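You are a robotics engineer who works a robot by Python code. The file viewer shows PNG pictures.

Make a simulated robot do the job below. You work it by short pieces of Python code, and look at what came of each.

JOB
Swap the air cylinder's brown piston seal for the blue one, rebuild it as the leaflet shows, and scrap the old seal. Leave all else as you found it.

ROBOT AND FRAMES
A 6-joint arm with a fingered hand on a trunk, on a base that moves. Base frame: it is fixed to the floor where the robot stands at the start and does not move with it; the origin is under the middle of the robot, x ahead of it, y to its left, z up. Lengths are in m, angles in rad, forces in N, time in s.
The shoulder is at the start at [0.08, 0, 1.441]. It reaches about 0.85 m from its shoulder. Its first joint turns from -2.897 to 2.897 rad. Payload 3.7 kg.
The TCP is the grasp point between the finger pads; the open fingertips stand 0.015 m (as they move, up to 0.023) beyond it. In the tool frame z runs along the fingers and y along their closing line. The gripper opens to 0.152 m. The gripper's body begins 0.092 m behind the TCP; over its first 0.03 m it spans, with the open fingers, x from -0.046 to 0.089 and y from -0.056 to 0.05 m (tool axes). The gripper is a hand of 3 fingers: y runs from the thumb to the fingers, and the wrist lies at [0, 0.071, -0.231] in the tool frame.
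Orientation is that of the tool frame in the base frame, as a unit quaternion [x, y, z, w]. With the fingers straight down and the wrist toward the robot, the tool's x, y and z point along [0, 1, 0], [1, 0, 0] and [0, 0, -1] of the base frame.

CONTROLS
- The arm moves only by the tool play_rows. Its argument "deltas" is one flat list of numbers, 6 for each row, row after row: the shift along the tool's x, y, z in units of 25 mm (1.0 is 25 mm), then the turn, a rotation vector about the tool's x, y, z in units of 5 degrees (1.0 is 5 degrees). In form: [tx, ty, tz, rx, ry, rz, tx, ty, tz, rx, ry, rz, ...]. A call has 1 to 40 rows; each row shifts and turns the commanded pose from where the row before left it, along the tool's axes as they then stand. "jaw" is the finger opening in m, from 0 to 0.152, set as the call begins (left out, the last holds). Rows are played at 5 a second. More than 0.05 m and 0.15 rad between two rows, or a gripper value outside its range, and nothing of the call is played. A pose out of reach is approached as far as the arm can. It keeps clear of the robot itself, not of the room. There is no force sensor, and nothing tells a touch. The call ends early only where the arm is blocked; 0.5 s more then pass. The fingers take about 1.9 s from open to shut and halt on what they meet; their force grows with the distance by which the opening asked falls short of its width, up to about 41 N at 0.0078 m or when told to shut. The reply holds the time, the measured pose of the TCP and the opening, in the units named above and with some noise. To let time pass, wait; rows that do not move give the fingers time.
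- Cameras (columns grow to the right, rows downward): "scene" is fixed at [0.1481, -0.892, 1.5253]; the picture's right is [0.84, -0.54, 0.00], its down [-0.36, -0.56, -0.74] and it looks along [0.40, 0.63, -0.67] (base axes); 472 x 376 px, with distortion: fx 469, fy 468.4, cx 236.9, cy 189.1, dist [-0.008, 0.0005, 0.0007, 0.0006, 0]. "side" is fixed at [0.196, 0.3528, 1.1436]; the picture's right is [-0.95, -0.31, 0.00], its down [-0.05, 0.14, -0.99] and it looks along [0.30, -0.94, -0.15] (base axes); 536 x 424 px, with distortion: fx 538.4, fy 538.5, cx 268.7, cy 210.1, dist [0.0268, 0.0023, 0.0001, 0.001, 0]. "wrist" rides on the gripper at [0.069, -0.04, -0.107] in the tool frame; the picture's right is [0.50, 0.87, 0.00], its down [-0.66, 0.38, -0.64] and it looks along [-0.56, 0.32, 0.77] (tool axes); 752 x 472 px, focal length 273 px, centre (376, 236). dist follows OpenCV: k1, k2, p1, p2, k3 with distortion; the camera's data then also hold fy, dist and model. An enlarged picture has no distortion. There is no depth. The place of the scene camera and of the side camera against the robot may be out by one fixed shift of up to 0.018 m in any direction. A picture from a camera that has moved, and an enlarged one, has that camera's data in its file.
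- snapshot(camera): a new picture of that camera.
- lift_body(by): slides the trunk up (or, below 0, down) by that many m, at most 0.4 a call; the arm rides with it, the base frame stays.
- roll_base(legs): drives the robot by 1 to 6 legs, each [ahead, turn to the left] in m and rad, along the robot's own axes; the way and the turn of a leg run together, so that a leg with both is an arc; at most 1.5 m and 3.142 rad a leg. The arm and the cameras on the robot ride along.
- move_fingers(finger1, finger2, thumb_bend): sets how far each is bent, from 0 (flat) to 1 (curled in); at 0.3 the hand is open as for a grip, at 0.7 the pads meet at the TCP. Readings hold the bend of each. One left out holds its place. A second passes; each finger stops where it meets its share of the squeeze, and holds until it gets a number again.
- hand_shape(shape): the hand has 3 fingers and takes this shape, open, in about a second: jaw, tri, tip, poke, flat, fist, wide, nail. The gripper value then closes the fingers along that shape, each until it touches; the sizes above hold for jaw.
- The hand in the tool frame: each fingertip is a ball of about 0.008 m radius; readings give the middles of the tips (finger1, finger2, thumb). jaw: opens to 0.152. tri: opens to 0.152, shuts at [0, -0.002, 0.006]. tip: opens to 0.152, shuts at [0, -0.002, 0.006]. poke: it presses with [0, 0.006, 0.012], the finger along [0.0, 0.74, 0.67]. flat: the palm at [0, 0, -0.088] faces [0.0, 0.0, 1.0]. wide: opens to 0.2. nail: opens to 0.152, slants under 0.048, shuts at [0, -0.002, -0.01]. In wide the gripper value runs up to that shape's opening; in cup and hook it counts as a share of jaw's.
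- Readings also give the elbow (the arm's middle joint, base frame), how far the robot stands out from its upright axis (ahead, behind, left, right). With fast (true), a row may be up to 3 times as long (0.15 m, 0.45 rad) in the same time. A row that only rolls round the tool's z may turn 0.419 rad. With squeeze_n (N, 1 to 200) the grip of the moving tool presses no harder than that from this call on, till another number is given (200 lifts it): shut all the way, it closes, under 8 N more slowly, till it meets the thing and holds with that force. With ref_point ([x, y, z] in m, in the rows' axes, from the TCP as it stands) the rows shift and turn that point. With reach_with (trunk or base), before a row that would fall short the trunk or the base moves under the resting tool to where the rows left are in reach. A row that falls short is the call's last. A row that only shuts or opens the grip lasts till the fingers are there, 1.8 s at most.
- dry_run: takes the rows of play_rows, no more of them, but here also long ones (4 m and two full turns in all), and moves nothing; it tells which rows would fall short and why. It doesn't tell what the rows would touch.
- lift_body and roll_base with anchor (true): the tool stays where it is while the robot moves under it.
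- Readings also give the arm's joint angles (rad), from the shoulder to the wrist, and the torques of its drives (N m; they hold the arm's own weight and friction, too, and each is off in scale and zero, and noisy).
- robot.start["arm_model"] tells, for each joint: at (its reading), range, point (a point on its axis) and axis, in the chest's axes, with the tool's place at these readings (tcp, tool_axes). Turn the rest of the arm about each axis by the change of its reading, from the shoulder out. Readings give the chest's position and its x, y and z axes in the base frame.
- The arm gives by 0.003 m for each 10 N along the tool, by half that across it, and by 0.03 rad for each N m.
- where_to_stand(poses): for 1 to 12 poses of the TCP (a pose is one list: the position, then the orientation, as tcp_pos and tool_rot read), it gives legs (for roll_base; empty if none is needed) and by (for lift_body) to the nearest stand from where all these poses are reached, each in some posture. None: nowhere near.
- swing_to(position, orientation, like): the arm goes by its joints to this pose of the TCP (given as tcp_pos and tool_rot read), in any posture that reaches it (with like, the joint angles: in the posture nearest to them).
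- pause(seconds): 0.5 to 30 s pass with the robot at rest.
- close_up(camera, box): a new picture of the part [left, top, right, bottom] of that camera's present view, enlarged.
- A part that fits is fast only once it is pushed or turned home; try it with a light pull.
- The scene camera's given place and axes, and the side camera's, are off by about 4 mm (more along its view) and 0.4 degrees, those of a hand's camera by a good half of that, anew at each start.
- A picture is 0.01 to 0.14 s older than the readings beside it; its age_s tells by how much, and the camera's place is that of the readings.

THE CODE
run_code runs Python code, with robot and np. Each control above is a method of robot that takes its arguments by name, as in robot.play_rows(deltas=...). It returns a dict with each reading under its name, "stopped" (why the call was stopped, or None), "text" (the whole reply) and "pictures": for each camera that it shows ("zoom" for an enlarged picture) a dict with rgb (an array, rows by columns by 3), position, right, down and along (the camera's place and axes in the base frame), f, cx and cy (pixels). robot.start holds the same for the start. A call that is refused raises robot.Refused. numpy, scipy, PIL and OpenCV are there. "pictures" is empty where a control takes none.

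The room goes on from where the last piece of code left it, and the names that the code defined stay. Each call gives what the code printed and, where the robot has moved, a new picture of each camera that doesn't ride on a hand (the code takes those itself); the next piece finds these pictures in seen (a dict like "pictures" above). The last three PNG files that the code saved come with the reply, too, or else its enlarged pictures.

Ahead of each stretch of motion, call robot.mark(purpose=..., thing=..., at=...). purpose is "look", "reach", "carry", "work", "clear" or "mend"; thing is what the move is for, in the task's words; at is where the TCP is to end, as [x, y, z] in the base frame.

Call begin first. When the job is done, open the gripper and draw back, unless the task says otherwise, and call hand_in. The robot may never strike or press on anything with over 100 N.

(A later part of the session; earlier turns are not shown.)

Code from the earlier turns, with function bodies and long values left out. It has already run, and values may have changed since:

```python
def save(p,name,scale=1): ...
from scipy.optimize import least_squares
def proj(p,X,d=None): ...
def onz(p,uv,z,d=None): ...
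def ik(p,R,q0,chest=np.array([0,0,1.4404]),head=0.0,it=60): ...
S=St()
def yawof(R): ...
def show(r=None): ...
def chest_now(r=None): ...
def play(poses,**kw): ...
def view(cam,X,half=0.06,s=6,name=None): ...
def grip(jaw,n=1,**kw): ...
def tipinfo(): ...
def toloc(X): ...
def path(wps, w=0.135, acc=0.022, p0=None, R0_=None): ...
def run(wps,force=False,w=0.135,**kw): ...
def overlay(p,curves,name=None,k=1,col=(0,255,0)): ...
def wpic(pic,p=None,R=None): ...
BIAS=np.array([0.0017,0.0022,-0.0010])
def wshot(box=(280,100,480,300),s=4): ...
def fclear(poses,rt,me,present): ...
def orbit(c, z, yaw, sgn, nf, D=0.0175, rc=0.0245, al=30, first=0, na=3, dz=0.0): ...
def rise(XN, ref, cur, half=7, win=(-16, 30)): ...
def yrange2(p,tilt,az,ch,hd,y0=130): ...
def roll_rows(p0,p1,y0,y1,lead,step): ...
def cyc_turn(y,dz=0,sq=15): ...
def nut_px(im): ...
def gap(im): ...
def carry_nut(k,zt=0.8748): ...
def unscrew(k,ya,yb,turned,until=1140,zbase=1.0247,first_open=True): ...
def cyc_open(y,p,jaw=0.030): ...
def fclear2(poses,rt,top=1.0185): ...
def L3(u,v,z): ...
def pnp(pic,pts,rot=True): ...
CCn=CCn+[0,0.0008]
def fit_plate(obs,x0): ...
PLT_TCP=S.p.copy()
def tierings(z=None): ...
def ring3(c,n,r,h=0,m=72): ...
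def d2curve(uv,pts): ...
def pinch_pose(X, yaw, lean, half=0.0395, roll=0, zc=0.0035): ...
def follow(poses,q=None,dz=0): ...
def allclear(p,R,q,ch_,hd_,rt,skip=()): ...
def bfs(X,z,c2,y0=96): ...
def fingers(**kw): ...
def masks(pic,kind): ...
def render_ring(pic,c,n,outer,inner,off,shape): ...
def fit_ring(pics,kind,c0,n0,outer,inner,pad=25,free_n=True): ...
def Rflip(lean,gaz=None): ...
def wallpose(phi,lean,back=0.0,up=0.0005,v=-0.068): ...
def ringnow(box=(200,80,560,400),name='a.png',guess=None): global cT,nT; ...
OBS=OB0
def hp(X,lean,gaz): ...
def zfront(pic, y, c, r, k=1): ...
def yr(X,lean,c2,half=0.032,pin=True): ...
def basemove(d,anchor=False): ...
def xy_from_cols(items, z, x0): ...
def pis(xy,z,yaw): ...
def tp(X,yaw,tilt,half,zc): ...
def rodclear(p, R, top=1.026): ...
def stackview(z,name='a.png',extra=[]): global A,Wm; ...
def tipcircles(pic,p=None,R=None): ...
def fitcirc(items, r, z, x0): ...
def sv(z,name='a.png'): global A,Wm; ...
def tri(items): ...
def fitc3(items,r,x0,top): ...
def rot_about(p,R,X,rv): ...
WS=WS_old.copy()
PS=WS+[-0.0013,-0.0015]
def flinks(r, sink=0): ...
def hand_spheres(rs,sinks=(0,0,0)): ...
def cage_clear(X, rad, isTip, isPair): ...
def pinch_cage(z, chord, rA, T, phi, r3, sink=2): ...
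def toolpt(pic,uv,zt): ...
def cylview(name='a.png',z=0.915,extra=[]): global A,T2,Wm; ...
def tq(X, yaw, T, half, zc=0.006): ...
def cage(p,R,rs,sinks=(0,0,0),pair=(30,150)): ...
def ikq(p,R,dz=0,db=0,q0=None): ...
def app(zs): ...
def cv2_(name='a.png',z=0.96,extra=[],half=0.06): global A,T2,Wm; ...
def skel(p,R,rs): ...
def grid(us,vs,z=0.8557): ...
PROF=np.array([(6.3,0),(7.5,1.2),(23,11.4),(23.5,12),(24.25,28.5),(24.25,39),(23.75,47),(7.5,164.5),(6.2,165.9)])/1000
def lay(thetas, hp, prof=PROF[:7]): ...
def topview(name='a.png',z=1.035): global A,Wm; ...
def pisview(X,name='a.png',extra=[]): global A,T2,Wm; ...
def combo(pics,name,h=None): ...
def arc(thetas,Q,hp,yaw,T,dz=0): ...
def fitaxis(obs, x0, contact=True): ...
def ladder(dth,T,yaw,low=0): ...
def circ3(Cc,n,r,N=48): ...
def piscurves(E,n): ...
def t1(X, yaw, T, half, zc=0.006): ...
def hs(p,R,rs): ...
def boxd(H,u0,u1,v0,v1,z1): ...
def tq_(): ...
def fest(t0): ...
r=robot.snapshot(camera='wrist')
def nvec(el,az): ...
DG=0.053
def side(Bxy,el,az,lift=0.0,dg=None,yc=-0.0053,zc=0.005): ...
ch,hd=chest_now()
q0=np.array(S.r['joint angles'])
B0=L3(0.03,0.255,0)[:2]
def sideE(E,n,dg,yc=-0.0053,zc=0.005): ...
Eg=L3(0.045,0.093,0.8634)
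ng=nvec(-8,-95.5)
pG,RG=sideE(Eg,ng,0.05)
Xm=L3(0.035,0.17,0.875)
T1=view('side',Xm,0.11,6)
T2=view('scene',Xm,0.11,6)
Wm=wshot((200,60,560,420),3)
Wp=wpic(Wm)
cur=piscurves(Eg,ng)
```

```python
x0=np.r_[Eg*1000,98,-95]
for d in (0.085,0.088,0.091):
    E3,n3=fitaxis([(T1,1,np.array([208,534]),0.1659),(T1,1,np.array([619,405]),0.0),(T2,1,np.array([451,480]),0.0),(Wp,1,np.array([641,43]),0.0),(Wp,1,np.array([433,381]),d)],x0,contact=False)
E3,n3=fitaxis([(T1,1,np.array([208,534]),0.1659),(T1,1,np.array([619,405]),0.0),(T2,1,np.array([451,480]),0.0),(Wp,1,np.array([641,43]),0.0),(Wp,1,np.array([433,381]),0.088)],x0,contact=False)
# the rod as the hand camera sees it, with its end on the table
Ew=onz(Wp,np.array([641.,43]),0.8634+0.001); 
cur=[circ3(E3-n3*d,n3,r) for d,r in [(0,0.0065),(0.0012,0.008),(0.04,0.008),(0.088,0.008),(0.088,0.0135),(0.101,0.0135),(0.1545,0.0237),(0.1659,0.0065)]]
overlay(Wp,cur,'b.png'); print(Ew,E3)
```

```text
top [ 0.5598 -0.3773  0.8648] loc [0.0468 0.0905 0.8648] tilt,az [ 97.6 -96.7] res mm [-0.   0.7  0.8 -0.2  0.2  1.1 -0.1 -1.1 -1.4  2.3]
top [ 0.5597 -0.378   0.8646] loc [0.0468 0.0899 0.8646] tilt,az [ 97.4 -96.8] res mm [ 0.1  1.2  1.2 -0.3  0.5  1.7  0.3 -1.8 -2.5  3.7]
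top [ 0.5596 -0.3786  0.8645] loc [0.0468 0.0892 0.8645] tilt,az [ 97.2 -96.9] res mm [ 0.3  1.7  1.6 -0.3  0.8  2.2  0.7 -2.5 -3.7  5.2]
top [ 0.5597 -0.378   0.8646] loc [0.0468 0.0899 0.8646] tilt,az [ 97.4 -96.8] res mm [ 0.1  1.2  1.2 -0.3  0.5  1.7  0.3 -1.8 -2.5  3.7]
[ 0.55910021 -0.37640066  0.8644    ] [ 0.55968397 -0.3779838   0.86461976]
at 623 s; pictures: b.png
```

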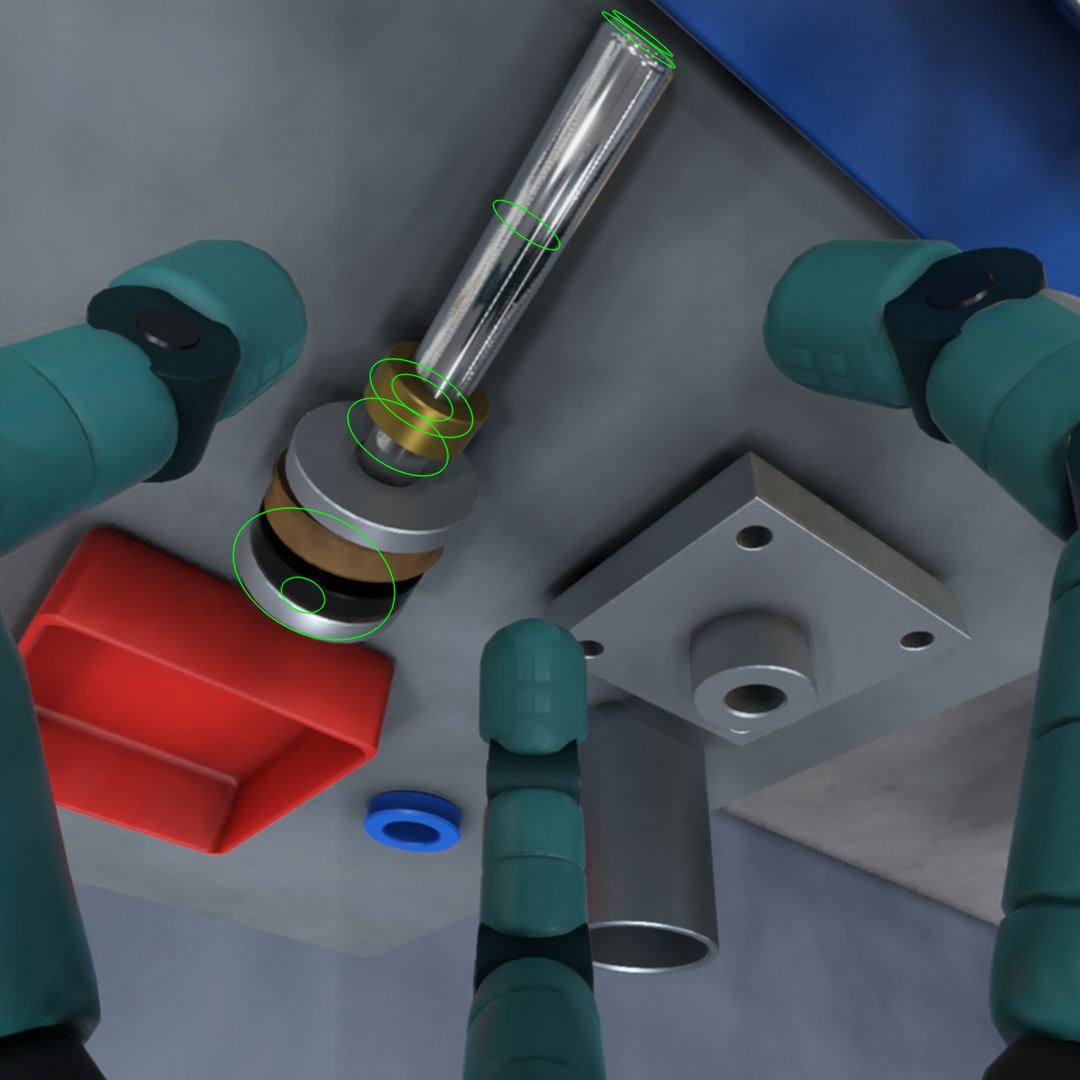

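```python
from scipy.spatial import cKDTree
arcpts=np.array([(243,560),(262,605),(300,633),(345,645),(385,635),(408,608)],float)
def f(x):
    E=np.r_[x[:2]/1000,0.8642]; n=nvec(x[2],x[3]); o=list(proj(Wp,E,None)[0]-[641,43])+list(proj(Wp,E-n*x[4]/1000,None)[0]-[433,381])
    uv=proj(Wp,circ3(E-n*0.154,n,0.0237,400),None); o+=list(cKDTree(uv).query(arcpts)[0]); o.append((x[2]+8.3)*5); return o
s=least_squares(f,[559,-376,-8.3,-95.5,82]); print(s.x.round(1),np.round(s.fun,1))
Eg=np.r_[s.x[:2]/1000,0.8642]; ng=nvec(s.x[2],s.x[3]); DG=0.049
Bg=Eg-ng*0.1659; print('stub',Bg.round(4),toloc(Bg).round(3))
ch,hd=chest_now(); q0=np.array(S.r['joint angles'])
prev={a:q0.copy() for a in range(-125,-10,10)}
print('      ',list(prev))
for el in (-8,5,15,25,35,45,55,65,75,90):
    row=[]
    for az in prev:
        p,R=side(Bg[:2],el,az,lift=max(0,(el-70)/20)*0.04); q,e=ik(p+BIAS,R,prev[az],ch,hd,it=150); prev[az]=q
        row.append('  --   ' if e>5e-4 else '%4.2f/%2d'%(q[3],min(99,100*(q[6]+3.002))))
    print('%3d'%el,' '.join(row))
```

```text
[ 559.5 -376.6   -7.7  -95.7   81.8] [-1.6 -2.3  6.1  3.6  0.5  0.4  1.   0.3  0.7  5.   3.1]
stub [ 0.5757 -0.2129  0.8863] [[0.033 0.255 0.886]]
       [-125, -115, -105, -95, -85, -75, -65, -55, -45, -35, -25, -15]
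 -8 1.39/98 1.35/71 1.28/41 1.18/10   --      --      --      --      --      --      --      --   
  5 1.31/92 1.31/71 1.29/50 1.24/26 1.16/ 0   --      --      --      --      --      --      --   
 15 1.16/88 1.19/71 1.20/53 1.20/33 1.17/11   --      --      --      --      --      --      --   
 25 0.89/89 0.98/73 1.04/57 1.08/40 1.11/21   --      --      --      --      --      --      --   
 35   --    0.54/84 0.74/65 0.87/48 0.97/31 1.04/12   --      --      --      --      --      --   
 45   --      --      --    0.26/77 0.69/46 0.87/27 1.00/ 8   --      --      --      --      --   
 55   --      --      --      --      --    0.47/53 0.79/29 0.97/ 9   --      --      --      --   
 65   --      --      --      --      --      --      --    0.76/33 0.98/16   --      --      --   
 75   --      --      --      --      --      --      --    0.37/61 0.82/36 1.03/28 1.16/26 1.25/58
 90   --      --      --      --      --      --      --      --    0.44/59 0.85/48 1.05/58 1.17/95
at 623 s; pictures: none, as the robot has not moved
```

```python
print(WS,PS)
ELS=[-7.7,15,35,45,55,65,75,90]; AZS=[-95.7,-95,-85,-77,-66,-54,-42,-28]
from scipy.interpolate import PchipInterpolator as PCH
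azf=PCH(ELS,AZS)
def erect(el): return side(Bg[:2],el,float(azf(el)),lift=0.05*max(0,(el-68)/22)**2)
OBS['white']=(np.array(WS[:2]),0.04,0.8715); OBS.pop('stack',None)
q=q0.copy()
for el in list(range(-8,91,7)):
    p,R=erect(max(el,-7.7)); q,e=ik(p+BIAS,R,q,ch,hd,it=150); c=allclear(p,R,q,ch,hd,0.021)
    k=sorted(c,key=c.get)[:3]; print(el,p.round(3),round(e*1000,1),q.round(2),{a:round(c[a]*1000) for a in k})
qU=q.copy(); pU,RU=p,R
for psi in (-90,-70,-50,-30,-10):
    q=qU.copy(); es=[]
    pa,Ra=side(Bg[:2],90,-28,lift=0.19); pb,Rb=side(WS[:2],90,psi,lift=0.19); pc,Rc_=side(WS[:2],90,psi,lift=0.004)
    pl=path([(pa,Ra,0.05,0.03),(pb,Rb,0.05,0.03),(pc,Rc_,0,0.03)],p0=pU,R0_=RU); mc=1
    for p,R in pl:
        q,e=ik(p+BIAS,R,q,ch,hd,it=60); es.append(e); c=allclear(p,R,q,ch,hd,0.021); mc=min(mc,min(c.values()))
    print(psi,'max err',round(max(es)*1000,1),'end',round(e*1000,1),q.round(2),'clear',round(mc*1000),min(c,key=c.get))
```

```text
[ 0.577  -0.7063] [ 0.5757 -0.7078]
-8 [ 0.559 -0.328  0.87 ] 0.0 [-0.42  0.28  0.    1.19 -0.04 -0.77 -2.87] {'table': -4, 'blue': 1, 'cyl': 8}
-1 [ 0.559 -0.329  0.882] 0.0 [-0.49  0.29  0.    1.23 -0.21 -0.85 -2.78] {'table': 11, 'blue': 11, 'cyl': 15}
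6 [ 0.559 -0.328  0.895] 0.0 [-0.56  0.32  0.    1.24 -0.36 -0.94 -2.72] {'table': 22, 'cyl': 22, 'blue': 23}
13 [ 0.56  -0.325  0.907] 0.0 [-0.63  0.35  0.    1.21 -0.5  -1.01 -2.68] {'plate': 29, 'cyl': 31, 'table': 32}
20 [ 0.563 -0.32   0.918] 0.0 [-0.69  0.4   0.    1.15 -0.62 -1.06 -2.66] {'plate': 32, 'table': 41, 'cyl': 42}
27 [ 0.57  -0.315  0.929] 0.0 [-0.75  0.44  0.    1.07 -0.73 -1.08 -2.67] {'plate': 38, 'table': 49, 'cyl': 55}
34 [ 0.578 -0.307  0.938] 0.0 [-0.8   0.48  0.    0.98 -0.83 -1.07 -2.69] {'plate': 43, 'table': 57, 'cyl': 69}
41 [ 0.584 -0.298  0.946] 0.0 [-0.86  0.52  0.    0.89 -0.95 -1.04 -2.69] {'plate': 48, 'table': 63, 'cyl': 83}
48 [ 0.591 -0.286  0.953] 0.0 [-0.91  0.53  0.    0.81 -1.07 -1.   -2.69] {'plate': 49, 'table': 68, 'bin': 79}
55 [ 0.596 -0.273  0.958] 0.0 [-0.96  0.52  0.    0.77 -1.21 -0.94 -2.69] {'plate': 48, 'table': 71, 'barrel': 72}
62 [ 0.598 -0.258  0.964] 0.0 [-1.    0.47  0.    0.78 -1.35 -0.87 -2.69] {'plate': 45, 'barrel': 54, 'bin': 70}
69 [ 0.596 -0.245  0.969] 0.0 [-1.04  0.41  0.    0.8  -1.53 -0.8  -2.66] {'barrel': 34, 'plate': 41, 'bin': 66}
76 [ 0.59  -0.232  0.978] 0.0 [-1.07  0.33  0.    0.86 -1.72 -0.74 -2.62] {'barrel': 20, 'plate': 40, 'bin': 65}
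83 [ 0.58  -0.223  0.996] 0.0 [-1.08  0.24  0.    0.95 -1.9  -0.69 -2.58] {'barrel': 18, 'plate': 49, 'bin': 76}
90 [ 0.569 -0.215  1.023] 0.0 [-1.09  0.15  0.    1.07 -2.07 -0.65 -2.54] {'barrel': 26, 'plate': 67, 'table': 92}
-90 max err 169.3 end 40.3 [-0.12  0.51  0.    0.39 -2.31 -0.87 -2.17] clear -89 cyl
-70 max err 306.4 end 17.7 [ 0.03  0.5   0.    0.23 -2.86 -0.85 -1.72] clear -52 cyl
-50 max err 792.3 end 792.3 [ 0.37  0.15  0.    1.86  0.93 -0.66 -3.  ] clear 49 white
-30 max err 895.9 end 895.9 [ 0.65  0.48  0.    1.48  1.4  -1.18 -3.  ] clear 49 white
-10 max err 895.6 end 43.6 [ 0.67  0.68  0.    0.03  1.62 -1.52 -0.86] clear 49 white
at 623 s; pictures: none, as the robot has not moved
```

```python
last=None
for i,(p,R,r) in enumerate(S.log):
    T=np.degrees(np.arccos(-R[2,2]))
    if T>12 and p[2]<0.97 and r['time_s']<600:
        s='%.0f %s yaw %.0f T %.0f lean az %.0f bend %s'%(r['time_s'],toloc(p)[0].round(3),yawof(R),T,np.degrees(np.arctan2(-R[1,2],-R[0,2])),r['bend']); print(s)
print(PLT_TCP)
PB=np.array([0.4508,-0.252])
for psi in (-70,-60,-50,-40,-30,-20):
    p,R=side(PB,90,psi,lift=0.8952-0.0114-0.8557); q,e=ik(p+BIAS,R,qU,ch,hd,it=200); c=allclear(p,R,q,ch,hd,0.025,skip=('plate',)); k=sorted(c,key=c.get)[:3]
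    print(psi,p.round(3),round(e*1000,1),q.round(2),{a:round(c[a]*1000) for a in k})
```

```text
code198:5: RuntimeWarning: invalid value encountered in arccos
  T=np.degrees(np.arccos(-R[2,2]))
473 [-0.133 -0.077  0.893] yaw 111 T 22 lean az -8 bend [0.48, 0.48, 0.6]
475 [-0.117 -0.075  0.896] yaw 112 T 14 lean az -7 bend [0.48, 0.48, 0.61]
480 [-0.157 -0.186  0.887] yaw 120 T 28 lean az 2 bend [0.48, 0.48, 0.61]
480 [-0.157 -0.186  0.884] yaw 120 T 28 lean az 2 bend [0.48, 0.48, 0.61]
521 [ 0.107 -0.227  0.93 ] yaw 95 T 25 lean az 157 bend [0.57, 0.57, 0.57]
523 [ 0.109 -0.228  0.917] yaw 95 T 25 lean az 157 bend [0.57, 0.58, 0.58]
524 [ 0.109 -0.228  0.917] yaw 95 T 25 lean az 157 bend [0.57, 0.58, 0.58]
527 [ 0.109 -0.228  0.933] yaw 95 T 25 lean az 157 bend [0.57, 0.62, 0.64]
528 [ 0.109 -0.228  0.922] yaw 95 T 25 lean az 157 bend [0.57, 0.59, 0.59]
529 [ 0.109 -0.228  0.92 ] yaw 95 T 25 lean az 157 bend [0.57, 0.59, 0.59]
532 [ 0.109 -0.228  0.932] yaw 95 T 25 lean az 157 bend [0.57, 0.63, 0.69]
535 [ 0.108 -0.22   0.92 ] yaw 95 T 25 lean az 157 bend [0.57, 0.55, 0.55]
538 [ 0.108 -0.22   0.926] yaw 95 T 25 lean az 157 bend [0.57, 0.54, 0.79]
539 [ 0.108 -0.22   0.929] yaw 95 T 25 lean az 157 bend [0.57, 0.54, 0.81]
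540 [ 0.108 -0.22   0.929] yaw 95 T 25 lean az 157 bend [0.57, 0.6, 0.71]
540 [ 0.108 -0.22   0.929] yaw 95 T 25 lean az 157 bend [0.57, 0.6, 0.72]
544 [ 0.095 -0.204  0.893] yaw 95 T 23 lean az 157 bend [0.52, 0.51, 0.51]
546 [ 0.095 -0.204  0.902] yaw 95 T 23 lean az 157 bend [0.52, 0.55, 0.57]
547 [ 0.095 -0.204  0.903] yaw 95 T 23 lean az 157 bend [0.52, 0.55, 0.57]
549 [ 0.095 -0.204  0.908] yaw 95 T 23 lean az 157 bend [0.52, 0.55, 0.58]
550 [ 0.095 -0.204  0.912] yaw 95 T 23 lean az 157 bend [0.52, 0.58, 0.55]
552 [ 0.095 -0.204  0.892] yaw 95 T 23 lean az 157 bend [0.52, 0.51, 0.51]
554 [ 0.095 -0.204  0.898] yaw 95 T 23 lean az 157 bend [0.52, 0.51, 0.59]
556 [ 0.095 -0.204  0.903] yaw 95 T 23 lean az 157 bend [0.52, 0.51, 0.59]
556 [ 0.095 -0.207  0.909] yaw 95 T 22 lean az 166 bend [0.52, 0.51, 0.59]
558 [ 0.095 -0.207  0.899] yaw 95 T 22 lean az 166 bend [0.52, 0.51, 0.59]
559 [ 0.106 -0.235  0.896] yaw 95 T 22 lean az 166 bend [0.52, 0.51, 0.59]
560 [ 0.106 -0.235  0.894] yaw 95 T 22 lean az 166 bend [0.52, 0.51, 0.59]
563 [ 0.106 -0.235  0.939] yaw 95 T 22 lean az 166 bend [0.51, 0.5, 0.51]
583 [-0.001 -0.014  0.961] yaw 80 T 22 lean az -100 bend [0.58, 0.58, 0.58]
584 [-0.001 -0.014  0.951] yaw 80 T 22 lean az -100 bend [0.58, 0.58, 0.58]
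584 [-0.001 -0.014  0.949] yaw 80 T 22 lean az -100 bend [0.58, 0.58, 0.58]
586 [-0.001 -0.014  0.957] yaw 80 T 22 lean az -100 bend [0.61, 0.62, 0.58]
592 [-0.001 -0.011  0.968] yaw 80 T 22 lean az -100 bend [0.68, 0.67, 0.58]
[ 0.44899352 -0.25085975  0.8935    ]
-70 [ 0.444 -0.249  1.001] 12.4 [-1.36  0.59  0.    0.22 -1.58 -1.56 -2.38] {'barrel': 10, 'table': 87, 'bin': 116}
-60 [ 0.444 -0.25   1.001] 0.0 [-1.39  0.32  0.    0.72 -1.65 -1.44 -2.61] {'barrel': 6, 'table': 87, 'nut4': 120}
-50 [ 0.444 -0.252  1.001] 0.0 [-1.42  0.14  0.    0.99 -1.7  -1.3  -2.68] {'barrel': 14, 'table': 87, 'nut4': 115}
-40 [ 0.444 -0.253  1.001] 0.0 [-1.42 -0.    0.    1.17 -1.77 -1.14 -2.69] {'barrel': 25, 'table': 87, 'nut4': 107}
-30 [ 0.444 -0.254  1.001] 0.0 [-1.38 -0.13  0.    1.3  -1.88 -0.95 -2.65] {'barrel': 39, 'table': 87, 'nut4': 100}
-20 [ 0.444 -0.255  1.001] 0.0 [-1.29 -0.24  0.    1.4  -2.08 -0.73 -2.5 ] {'barrel': 48, 'table': 87, 'nut4': 94}
at 623 s; pictures: none, as the robot has not moved
```

```python
for zg,half in ((0.926,0.0305),(0.949,0.019)):
  for T in (22,28,34,40,46):
    X=np.r_[CCn,zg]; p,R=tq(X,79.63,T,half); r=half/0.866*1000
    q,e=ik(p+BIAS,R,np.array([-0.2,0.5,0,1.0,-1.0,-1.6,-1.0]),ch,hd,it=300)
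    print(zg,T,p.round(3),cage(p,R,(r+6,r+6,42)),round(e*1000,1),q.round(2))
```

```text
0.926 22 [ 0.493 -0.477  0.925] {'tie': -13.4, 'rod': 3.4, 'block': 5.1, 'gask': 12.3, 'plate': 28.1, 'table': 38.4, 'stack': 23.0} 0.0 [-0.05  0.31  0.    1.4  -0.31 -1.68 -1.7 ]
0.926 28 [ 0.493 -0.477  0.923] {'tie': -10.0, 'rod': 14.7, 'block': 1.3, 'gask': 12.1, 'plate': 22.3, 'table': 32.6, 'stack': 20.3} 0.0 [ 0.01  0.32  0.    1.37 -0.21 -1.66 -1.74]
0.926 34 [ 0.493 -0.476  0.921] {'tie': -6.0, 'rod': 19.5, 'block': -2.0, 'gask': 8.8, 'plate': 16.9, 'table': 27.2, 'stack': 17.0} 0.0 [ 0.07  0.33  0.    1.31 -0.1  -1.63 -1.78]
0.926 40 [ 0.494 -0.476  0.919] {'tie': -2.4, 'rod': 19.5, 'block': -5.8, 'gask': 5.0, 'plate': 11.8, 'table': 22.1, 'stack': 13.2} 0.0 [ 0.12  0.36  0.    1.24  0.   -1.6  -1.83]
0.926 46 [ 0.494 -0.475  0.918] {'tie': 0.6, 'rod': 19.4, 'block': -10.1, 'gask': 0.7, 'plate': 7.2, 'table': 17.5, 'stack': 8.9} 0.0 [ 0.17  0.38  0.    1.15  0.1  -1.56 -1.88]
0.949 22 [ 0.494 -0.471  0.95 ] {'tie': 3.6, 'rod': -2.0, 'block': 22.7, 'gask': 19.5, 'plate': 53.6, 'table': 63.9, 'stack': 16.8} 0.0 [-0.07  0.31  0.    1.49 -0.32 -1.78 -1.71]
0.949 28 [ 0.494 -0.471  0.949] {'tie': -3.9, 'rod': 8.1, 'block': 17.2, 'gask': 14.0, 'plate': 48.5, 'table': 58.8, 'stack': 14.5} 0.0 [-0.01  0.32  0.    1.47 -0.21 -1.76 -1.74]
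0.949 34 [ 0.494 -0.471  0.948] {'tie': -9.4, 'rod': 8.0, 'block': 12.0, 'gask': 8.5, 'plate': 43.6, 'table': 53.9, 'stack': 11.5} 0.0 [ 0.05  0.33  0.    1.42 -0.1  -1.73 -1.78]
0.949 40 [ 0.494 -0.471  0.947] {'tie': -7.6, 'rod': 8.0, 'block': 7.4, 'gask': 3.0, 'plate': 39.1, 'table': 49.4, 'stack': 8.1} 0.0 [ 0.11  0.35  0.    1.36  0.   -1.71 -1.82]
0.949 46 [ 0.494 -0.47   0.945] {'tie': -5.4, 'rod': 8.0, 'block': 3.3, 'gask': -2.6, 'plate': 35.0, 'table': 45.3, 'stack': 4.3} 0.0 [ 0.16  0.37  0.    1.28  0.1  -1.68 -1.86]
at 623 s; pictures: none, as the robot has not moved
```

```python
DG=0.046
pG,RG=sideE(Eg,ng,DG,yc=-0.0052,zc=0.0035); print(pG,yawof(RG))
q,e=ik(pG+BIAS,RG,q0,ch,hd); print(q.round(2),cage(pG,RG,(28,28,28)))
robot.mark(purpose='reach',thing='piston rod',at=pG.tolist())
run([(pG-RG[:,2]*0.022,RG,0,0.01)],jaw=0.040)
tipinfo()
Wm=wshot((226,60,526,360),3); Wp=wpic(Wm)
cur=[circ3(Eg-ng*d,ng,r) for d,r in [(0,0.0065),(0.0012,0.008),(0.022,0.008),(0.046,0.008),(0.07,0.008),(0.082,0.0135),(0.1545,0.0237)]]
overlay(Wp,cur,'b.png'); save(view('side',pG,0.06,6),'a.png')
```

```text
[ 0.55878918 -0.33114427  0.87380852] 174.34049729279306
[-0.42  0.28  0.    1.21 -0.03 -0.78 -2.88] {'tie': 30.3, 'rod': 62.6, 'block': 29.4, 'gask': 38.9, 'plate': 12.0, 'table': -0.4, 'stack': 63.3}
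t 624.6 tcp [ 0.5585 -0.334   0.8944] yaw 174.7 err mm [ 0.   0.1 -1.2] deg [ 0.68 -0.25  0.36] w 0.0393 bend [0.61, 0.61, 0.6] chest z 1.4758 stop None
tips r [25.6 26.6 27.4] z [5.7 4.8 6.4] centre(tool) [-0.6 -0.9] R 26.5 world(cmd) [ 0.5595 -0.3328  0.8901]
at 625 s; pictures: scene, side, b.png, a.png
```

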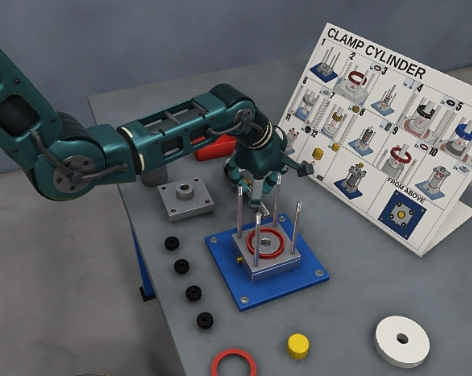

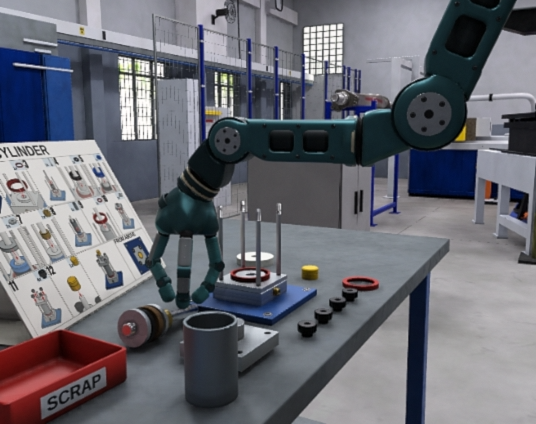

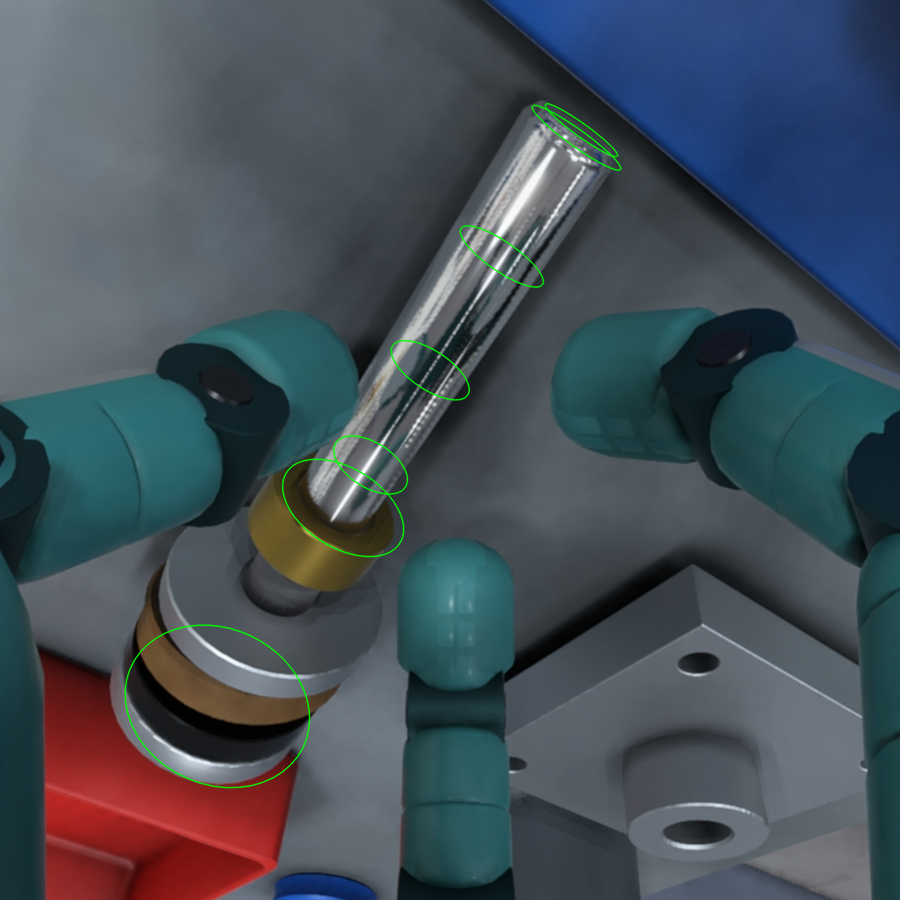

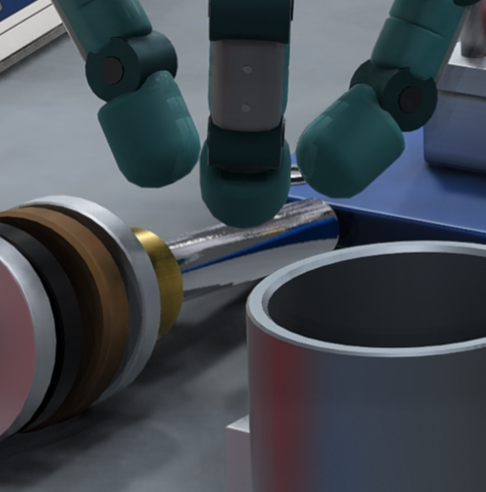

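```python
pG=pG+np.array([0,0,0.0012])
run([(pG,RG,0,0.008)])
fingers(finger1=0.606,finger2=0.606,thumb_bend=0.668); tipinfo()
Wm=wshot((226,60,526,360),3); Wp=wpic(Wm)
overlay(Wp,cur,'b.png'); combo([view('side',pG,0.06,6),view('scene',pG,0.08,6)],'a.png')
```

```text
t 625.6 tcp [ 0.5592 -0.3288  0.8731] yaw 174.7 err mm [ 0.4  2.3 -1.9] deg [ 0.68 -0.25  0.36] w 0.0397 bend [0.6, 0.6, 0.6] chest z 1.4758 stop None
t 627.0 tcp [ 0.5587 -0.3296  0.8734] yaw 174.6 err mm [-0.1  1.5 -1.6] deg [ 0.04 -0.04  0.21] w 0.021 bend [0.61, 0.6, 0.65] chest z 1.4757 stop None
tips mm [[21.6, 12.9, 5.4], [-24.4, 14.6, 6.3], [0.7, -16.1, 4.7]] chord 39.7
tips r [25.2 28.4 16.1] z [5.4 6.3 4.7] centre(tool) [-1.6  7.6] R 23.8 world(cmd) [ 0.5514 -0.3281  0.8698]
at 627 s; pictures: scene, side, b.png, a.png
```

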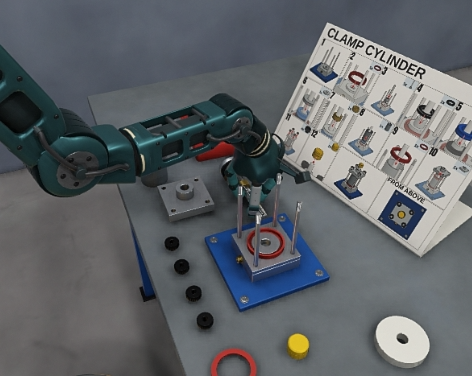

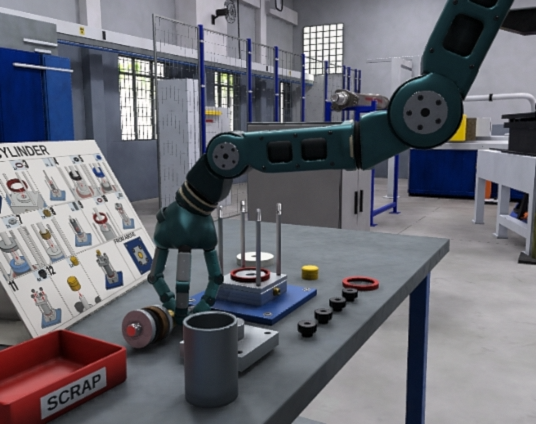

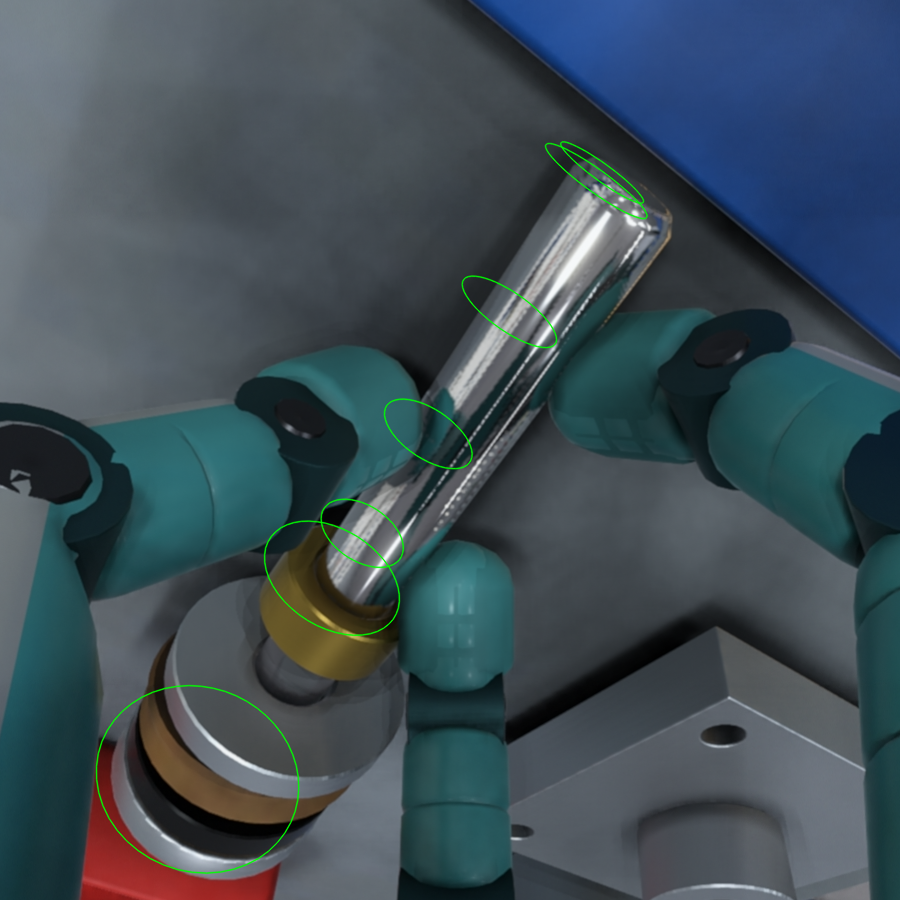

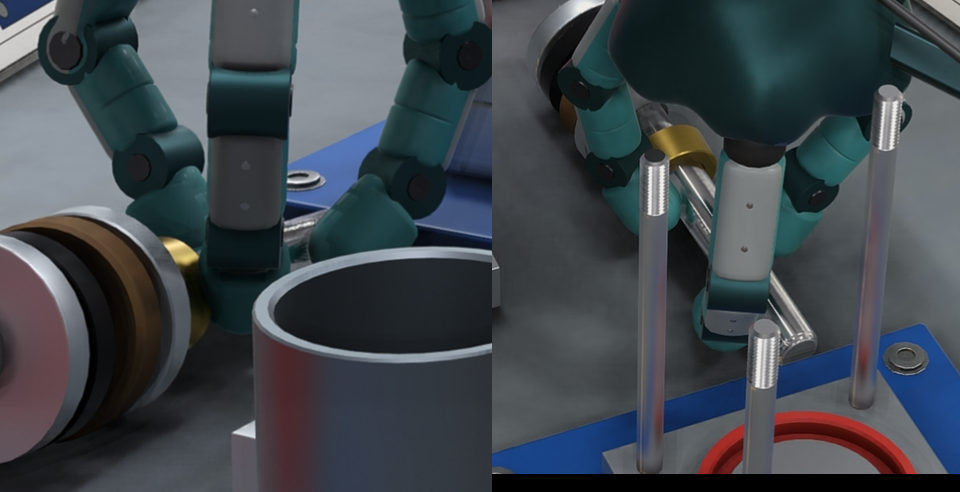

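```python
robot.mark(purpose='carry',thing='piston',at=[0.444,-0.254,1.004])
fingers(thumb_bend=0.682)
DG=0.047; YC=-0.0013; ZC=0.004
Bt=np.array([-(0.1659-DG),YC,ZC]); Bw=S.p+S.R@Bt; print('stub',Bw.round(4))
def erect(el,extra=0):
    return side(Bw[:2],el,float(azf(el)),lift=l0*np.clip((2-el)/9.7,0,1)+0.001+0.052*max(0,(el-68)/22)**2+extra,yc=YC,zc=ZC)
l0=0; l0=(S.p-erect(-7.7)[0])[2]; print('l0',l0,(erect(-7.7)[0]-S.p).round(4))
els=np.r_[-7,-5.5,-3,np.arange(0,46,3.5),48,49.5]
pl=[erect(e) for e in els]
fo=follow(pl); print(max(e for _,e in fo),min(q[6] for q,_ in fo))
play(pl); show(); tipinfo()
Wm=wshot((226,60,526,400),3); Wp=wpic(Wm)
def tcurves(): 
    E=S.p+S.R@np.array([DG,YC,ZC]); n=S.R[:,0]; return [circ3(E-n*d,n,r) for d,r in [(0,0.0065),(0.0012,0.008),(0.047,0.008),(0.1465,0.0237),(0.1545,0.0237),(0.1659,0.0065)]]
overlay(Wp,tcurves(),'b.png'); Xm=S.p-S.R[:,0]*0.04
combo([overlay(view('side',Xm,0.11,5),tcurves()),overlay(view('scene',Xm,0.11,6),tcurves())],'a.png')
```

```text
t 628.2 tcp [ 0.5586 -0.3292  0.8732] yaw 174.9 err mm [-0.2  1.9 -1.8] deg [ 0.2  -0.07  0.54] w 0.0184 bend [0.63, 0.6, 0.63] chest z 1.4757 stop None
tips mm [[19.9, 11.6, 5.1], [-23.8, 13.5, 7.9], [0.3, -14.9, 1.8]] chord 37.7
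stub [ 0.5718 -0.2135  0.8869]
l0 0.005379605089201656 [-0.0001  0.      0.    ]
2.0917663350317375e-06 -2.8713492653095267
t 632.5 tcp [ 0.5931 -0.2828  0.9548] yaw -162.4 err mm [ 0.1  1.8 -1.2] deg [ 0.39 -0.17 -0.09] w 0.0236 bend [0.57, 0.6, 0.67] chest z 1.4758 stop None
tips r [33.7 26.9  8.9] z [6.5 5.7 2.4] centre(tool) [ 2.8 17.1] R 26.2 world(cmd) [ 0.5784 -0.295   0.955 ]
at 633 s; pictures: scene, side, b.png, a.png
```

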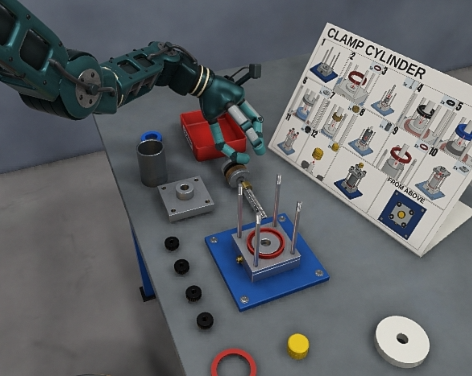

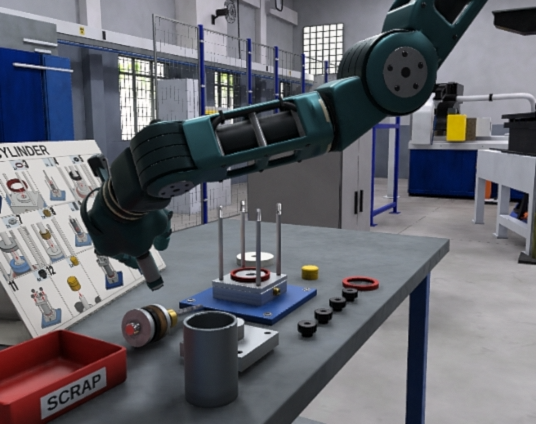

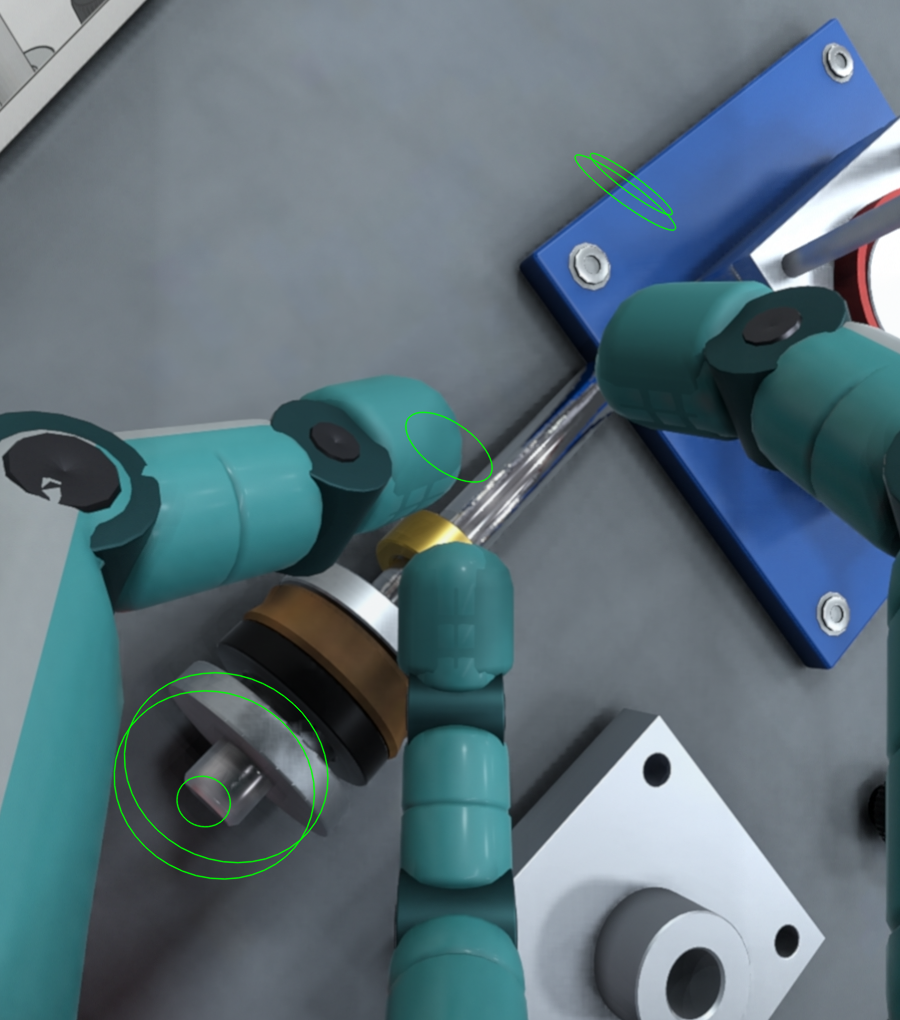

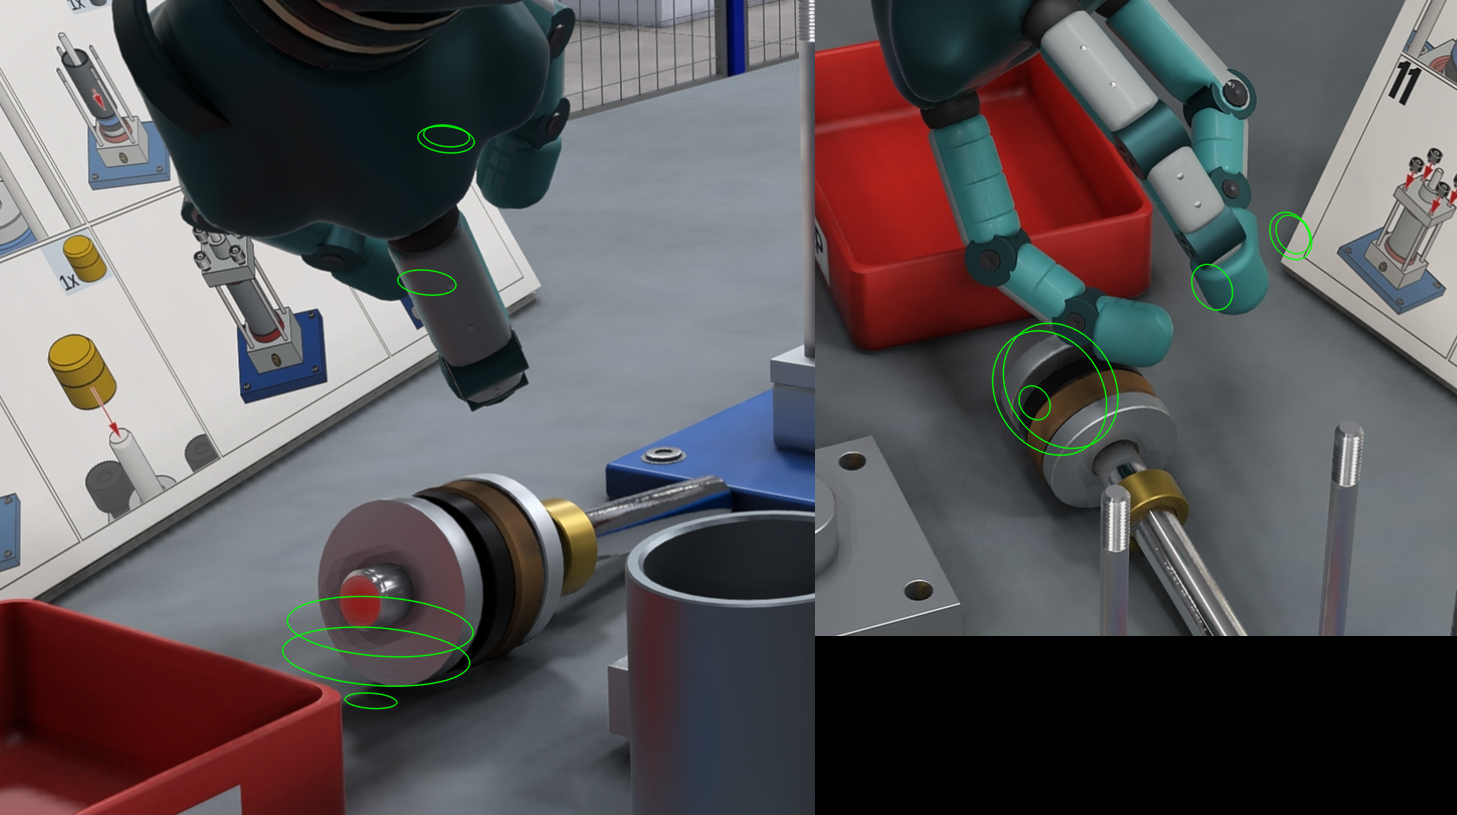

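```python
robot.mark(purpose='mend',thing='piston rod',at=[0.558,-0.327,0.871])
def sideL(E,n,dg,lean,z,yc):
    az=np.degrees(np.arctan2(n[1],n[0])); x=nvec(-lean,az); y=nvec(0,az-90); R=np.c_[x,y,np.cross(x,y)]
    X=E-n*dg; p=X-y*yc; p=p+R[:,2]*(z-p[2])/R[2,2]; return p,R
Eh=Eg+nvec(0,174.3)*0.002
pG,RG=sideL(Eh,ng,0.050,5,0.8705,-0.006)
pm,Rm=erect(20,0.025)
run([(pm,Rm,0.03,0.025),(pG-RG[:,2]*0.045,RG,0.015,0.02),(pG-RG[:,2]*0.026,RG,0,0.01)],jaw=0.037,squeeze_n=34)
tipinfo()
Wm=wshot((226,60,526,400),3); Wp=wpic(Wm)
cur=[circ3(Eh-ng*d,ng,r) for d,r in [(0,0.0065),(0.0012,0.008),(0.022,0.008),(0.046,0.008),(0.07,0.008),(0.082,0.0135),(0.1545,0.0237)]]
overlay(Wp,cur,'b.png'); save(view('side',pG,0.06,6),'a.png')
```

```text
t 634.9 tcp [ 0.5576 -0.327   0.8965] yaw 174.6 err mm [1.4 1.7 0.1] deg [ 0.27 -0.02  0.22] w 0.0378 bend [0.6, 0.6, 0.6] chest z 1.4758 stop None
tips r [26.5 25.7 26.9] z [6.1 5.9 5.3] centre(tool) [ 0.5 -0.5] R 26.4 world(cmd) [ 0.5567 -0.3287  0.8906]
at 635 s; pictures: scene, side, b.png, a.png
```

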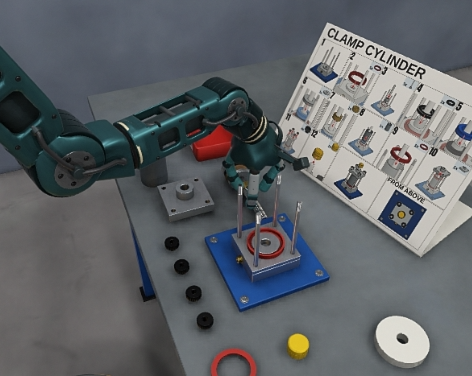

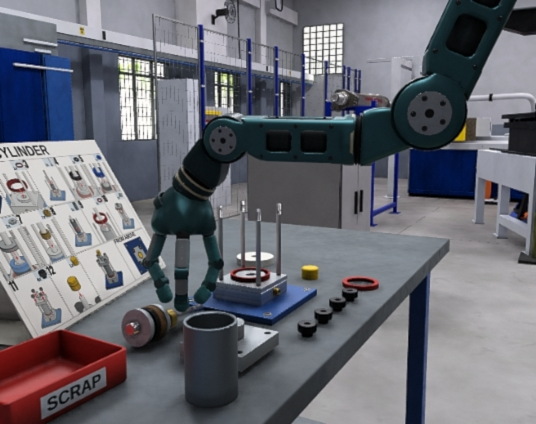

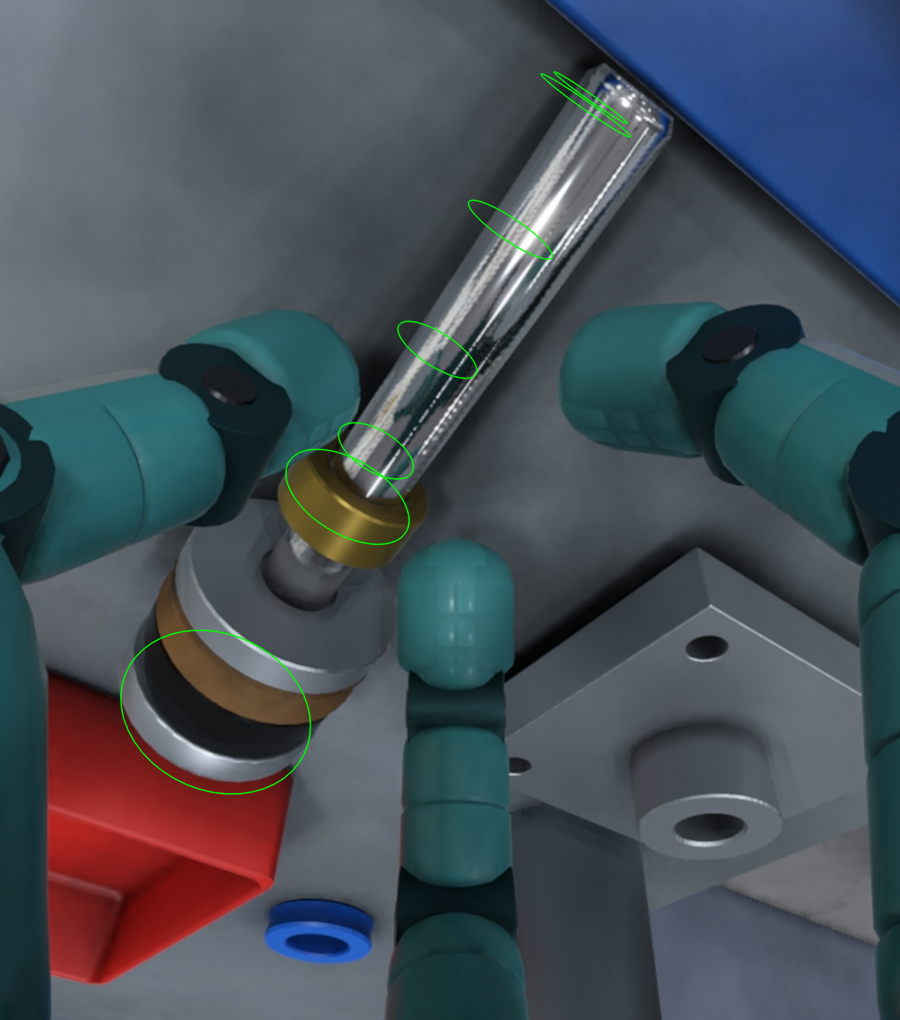

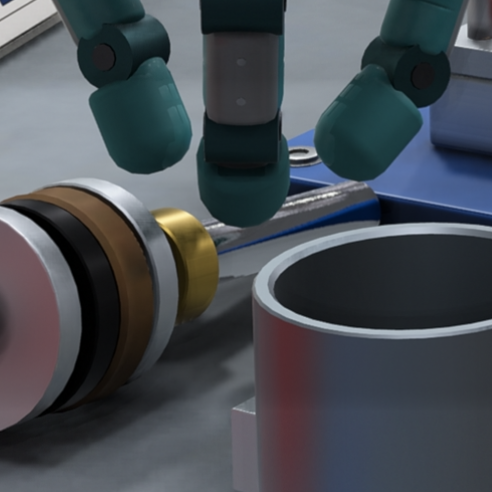

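```python
def f(x):
    E=np.r_[x[:2]/1000,0.8642]; n=nvec(-8.5,x[2]); return list(proj(Wp,E,None)[0]-[634,95])+list(proj(Wp,E-n*x[3]/1000,None)[0]-[367,483])
s=least_squares(f,[559,-376,-95.5,80]); print(s.x.round(1),np.round(s.fun,1))
Eh=np.r_[s.x[:2]/1000,0.8642]; nh=nvec(-8.5,s.x[2]); DG=s.x[3]/1000-0.0305
pG,RG=sideL(Eh,nh,DG,5,0.8705,-0.006); print(DG,pG,yawof(RG),(pG-S.p).round(4))
run([(pG-RG[:,2]*0.017,RG,0.004,0.008),(pG,RG,0,0.007)]); tipinfo(); print(tq_())
grip(0.018,n=2,squeeze_n=34); tipinfo(); print(np.array(S.r['fingertips']).round(4))
Wm=wshot((226,60,526,400),3); Wp=wpic(Wm)
cur=[circ3(Eh-nh*d,nh,r) for d,r in [(0,0.0065),(0.0012,0.008),(0.022,0.008),(0.046,0.008),(0.07,0.008),(s.x[3]/1000,0.0135),(0.1545,0.0237)]]
overlay(Wp,cur,'b.png'); combo([view('side',pG,0.06,6),view('scene',pG,0.08,6)],'a.png')
```

```text
[ 551.9 -379.3  -98.4   80.3] [-0. -0.  0. -0.]
0.049764689583409474 [ 0.55318907 -0.32964315  0.8705    ] 171.60006075221432 [-0.003  -0.001  -0.0259]
t 636.1 tcp [ 0.5528 -0.3265  0.8695] yaw 171.8 err mm [-0.4  3.1 -1. ] deg [0.2  0.02 0.2 ] w 0.0378 bend [0.6, 0.6, 0.6] chest z 1.4758 stop None
tips r [26.5 25.7 26.9] z [6.1 5.9 5.3] centre(tool) [ 0.5 -0.5] R 26.4 world(cmd) [ 0.5537 -0.3297  0.8647]
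[ 0.4  11.25 -0.12  5.77 -0.08  0.72  0.12]
t 637.5 tcp [ 0.5529 -0.3265  0.8695] yaw 171.8 err mm [-0.3  3.1 -1. ] deg [0.2  0.02 0.2 ] w 0.0249 bend [0.73, 0.73, 0.63] chest z 1.4758 stop None
tips r [ 5.1  6.7 21.3] z [-2.2 -1.3  6.4] centre(tool) [-1.3 -8.8] R 12.6 world(cmd) [ 0.5621 -0.3296  0.8696]
[[ 0.0046  0.0023 -0.0022]
 [-0.0061  0.0028 -0.0013]
 [ 0.     -0.0213  0.0064]]
at 638 s; pictures: scene, side, b.png, a.png
```

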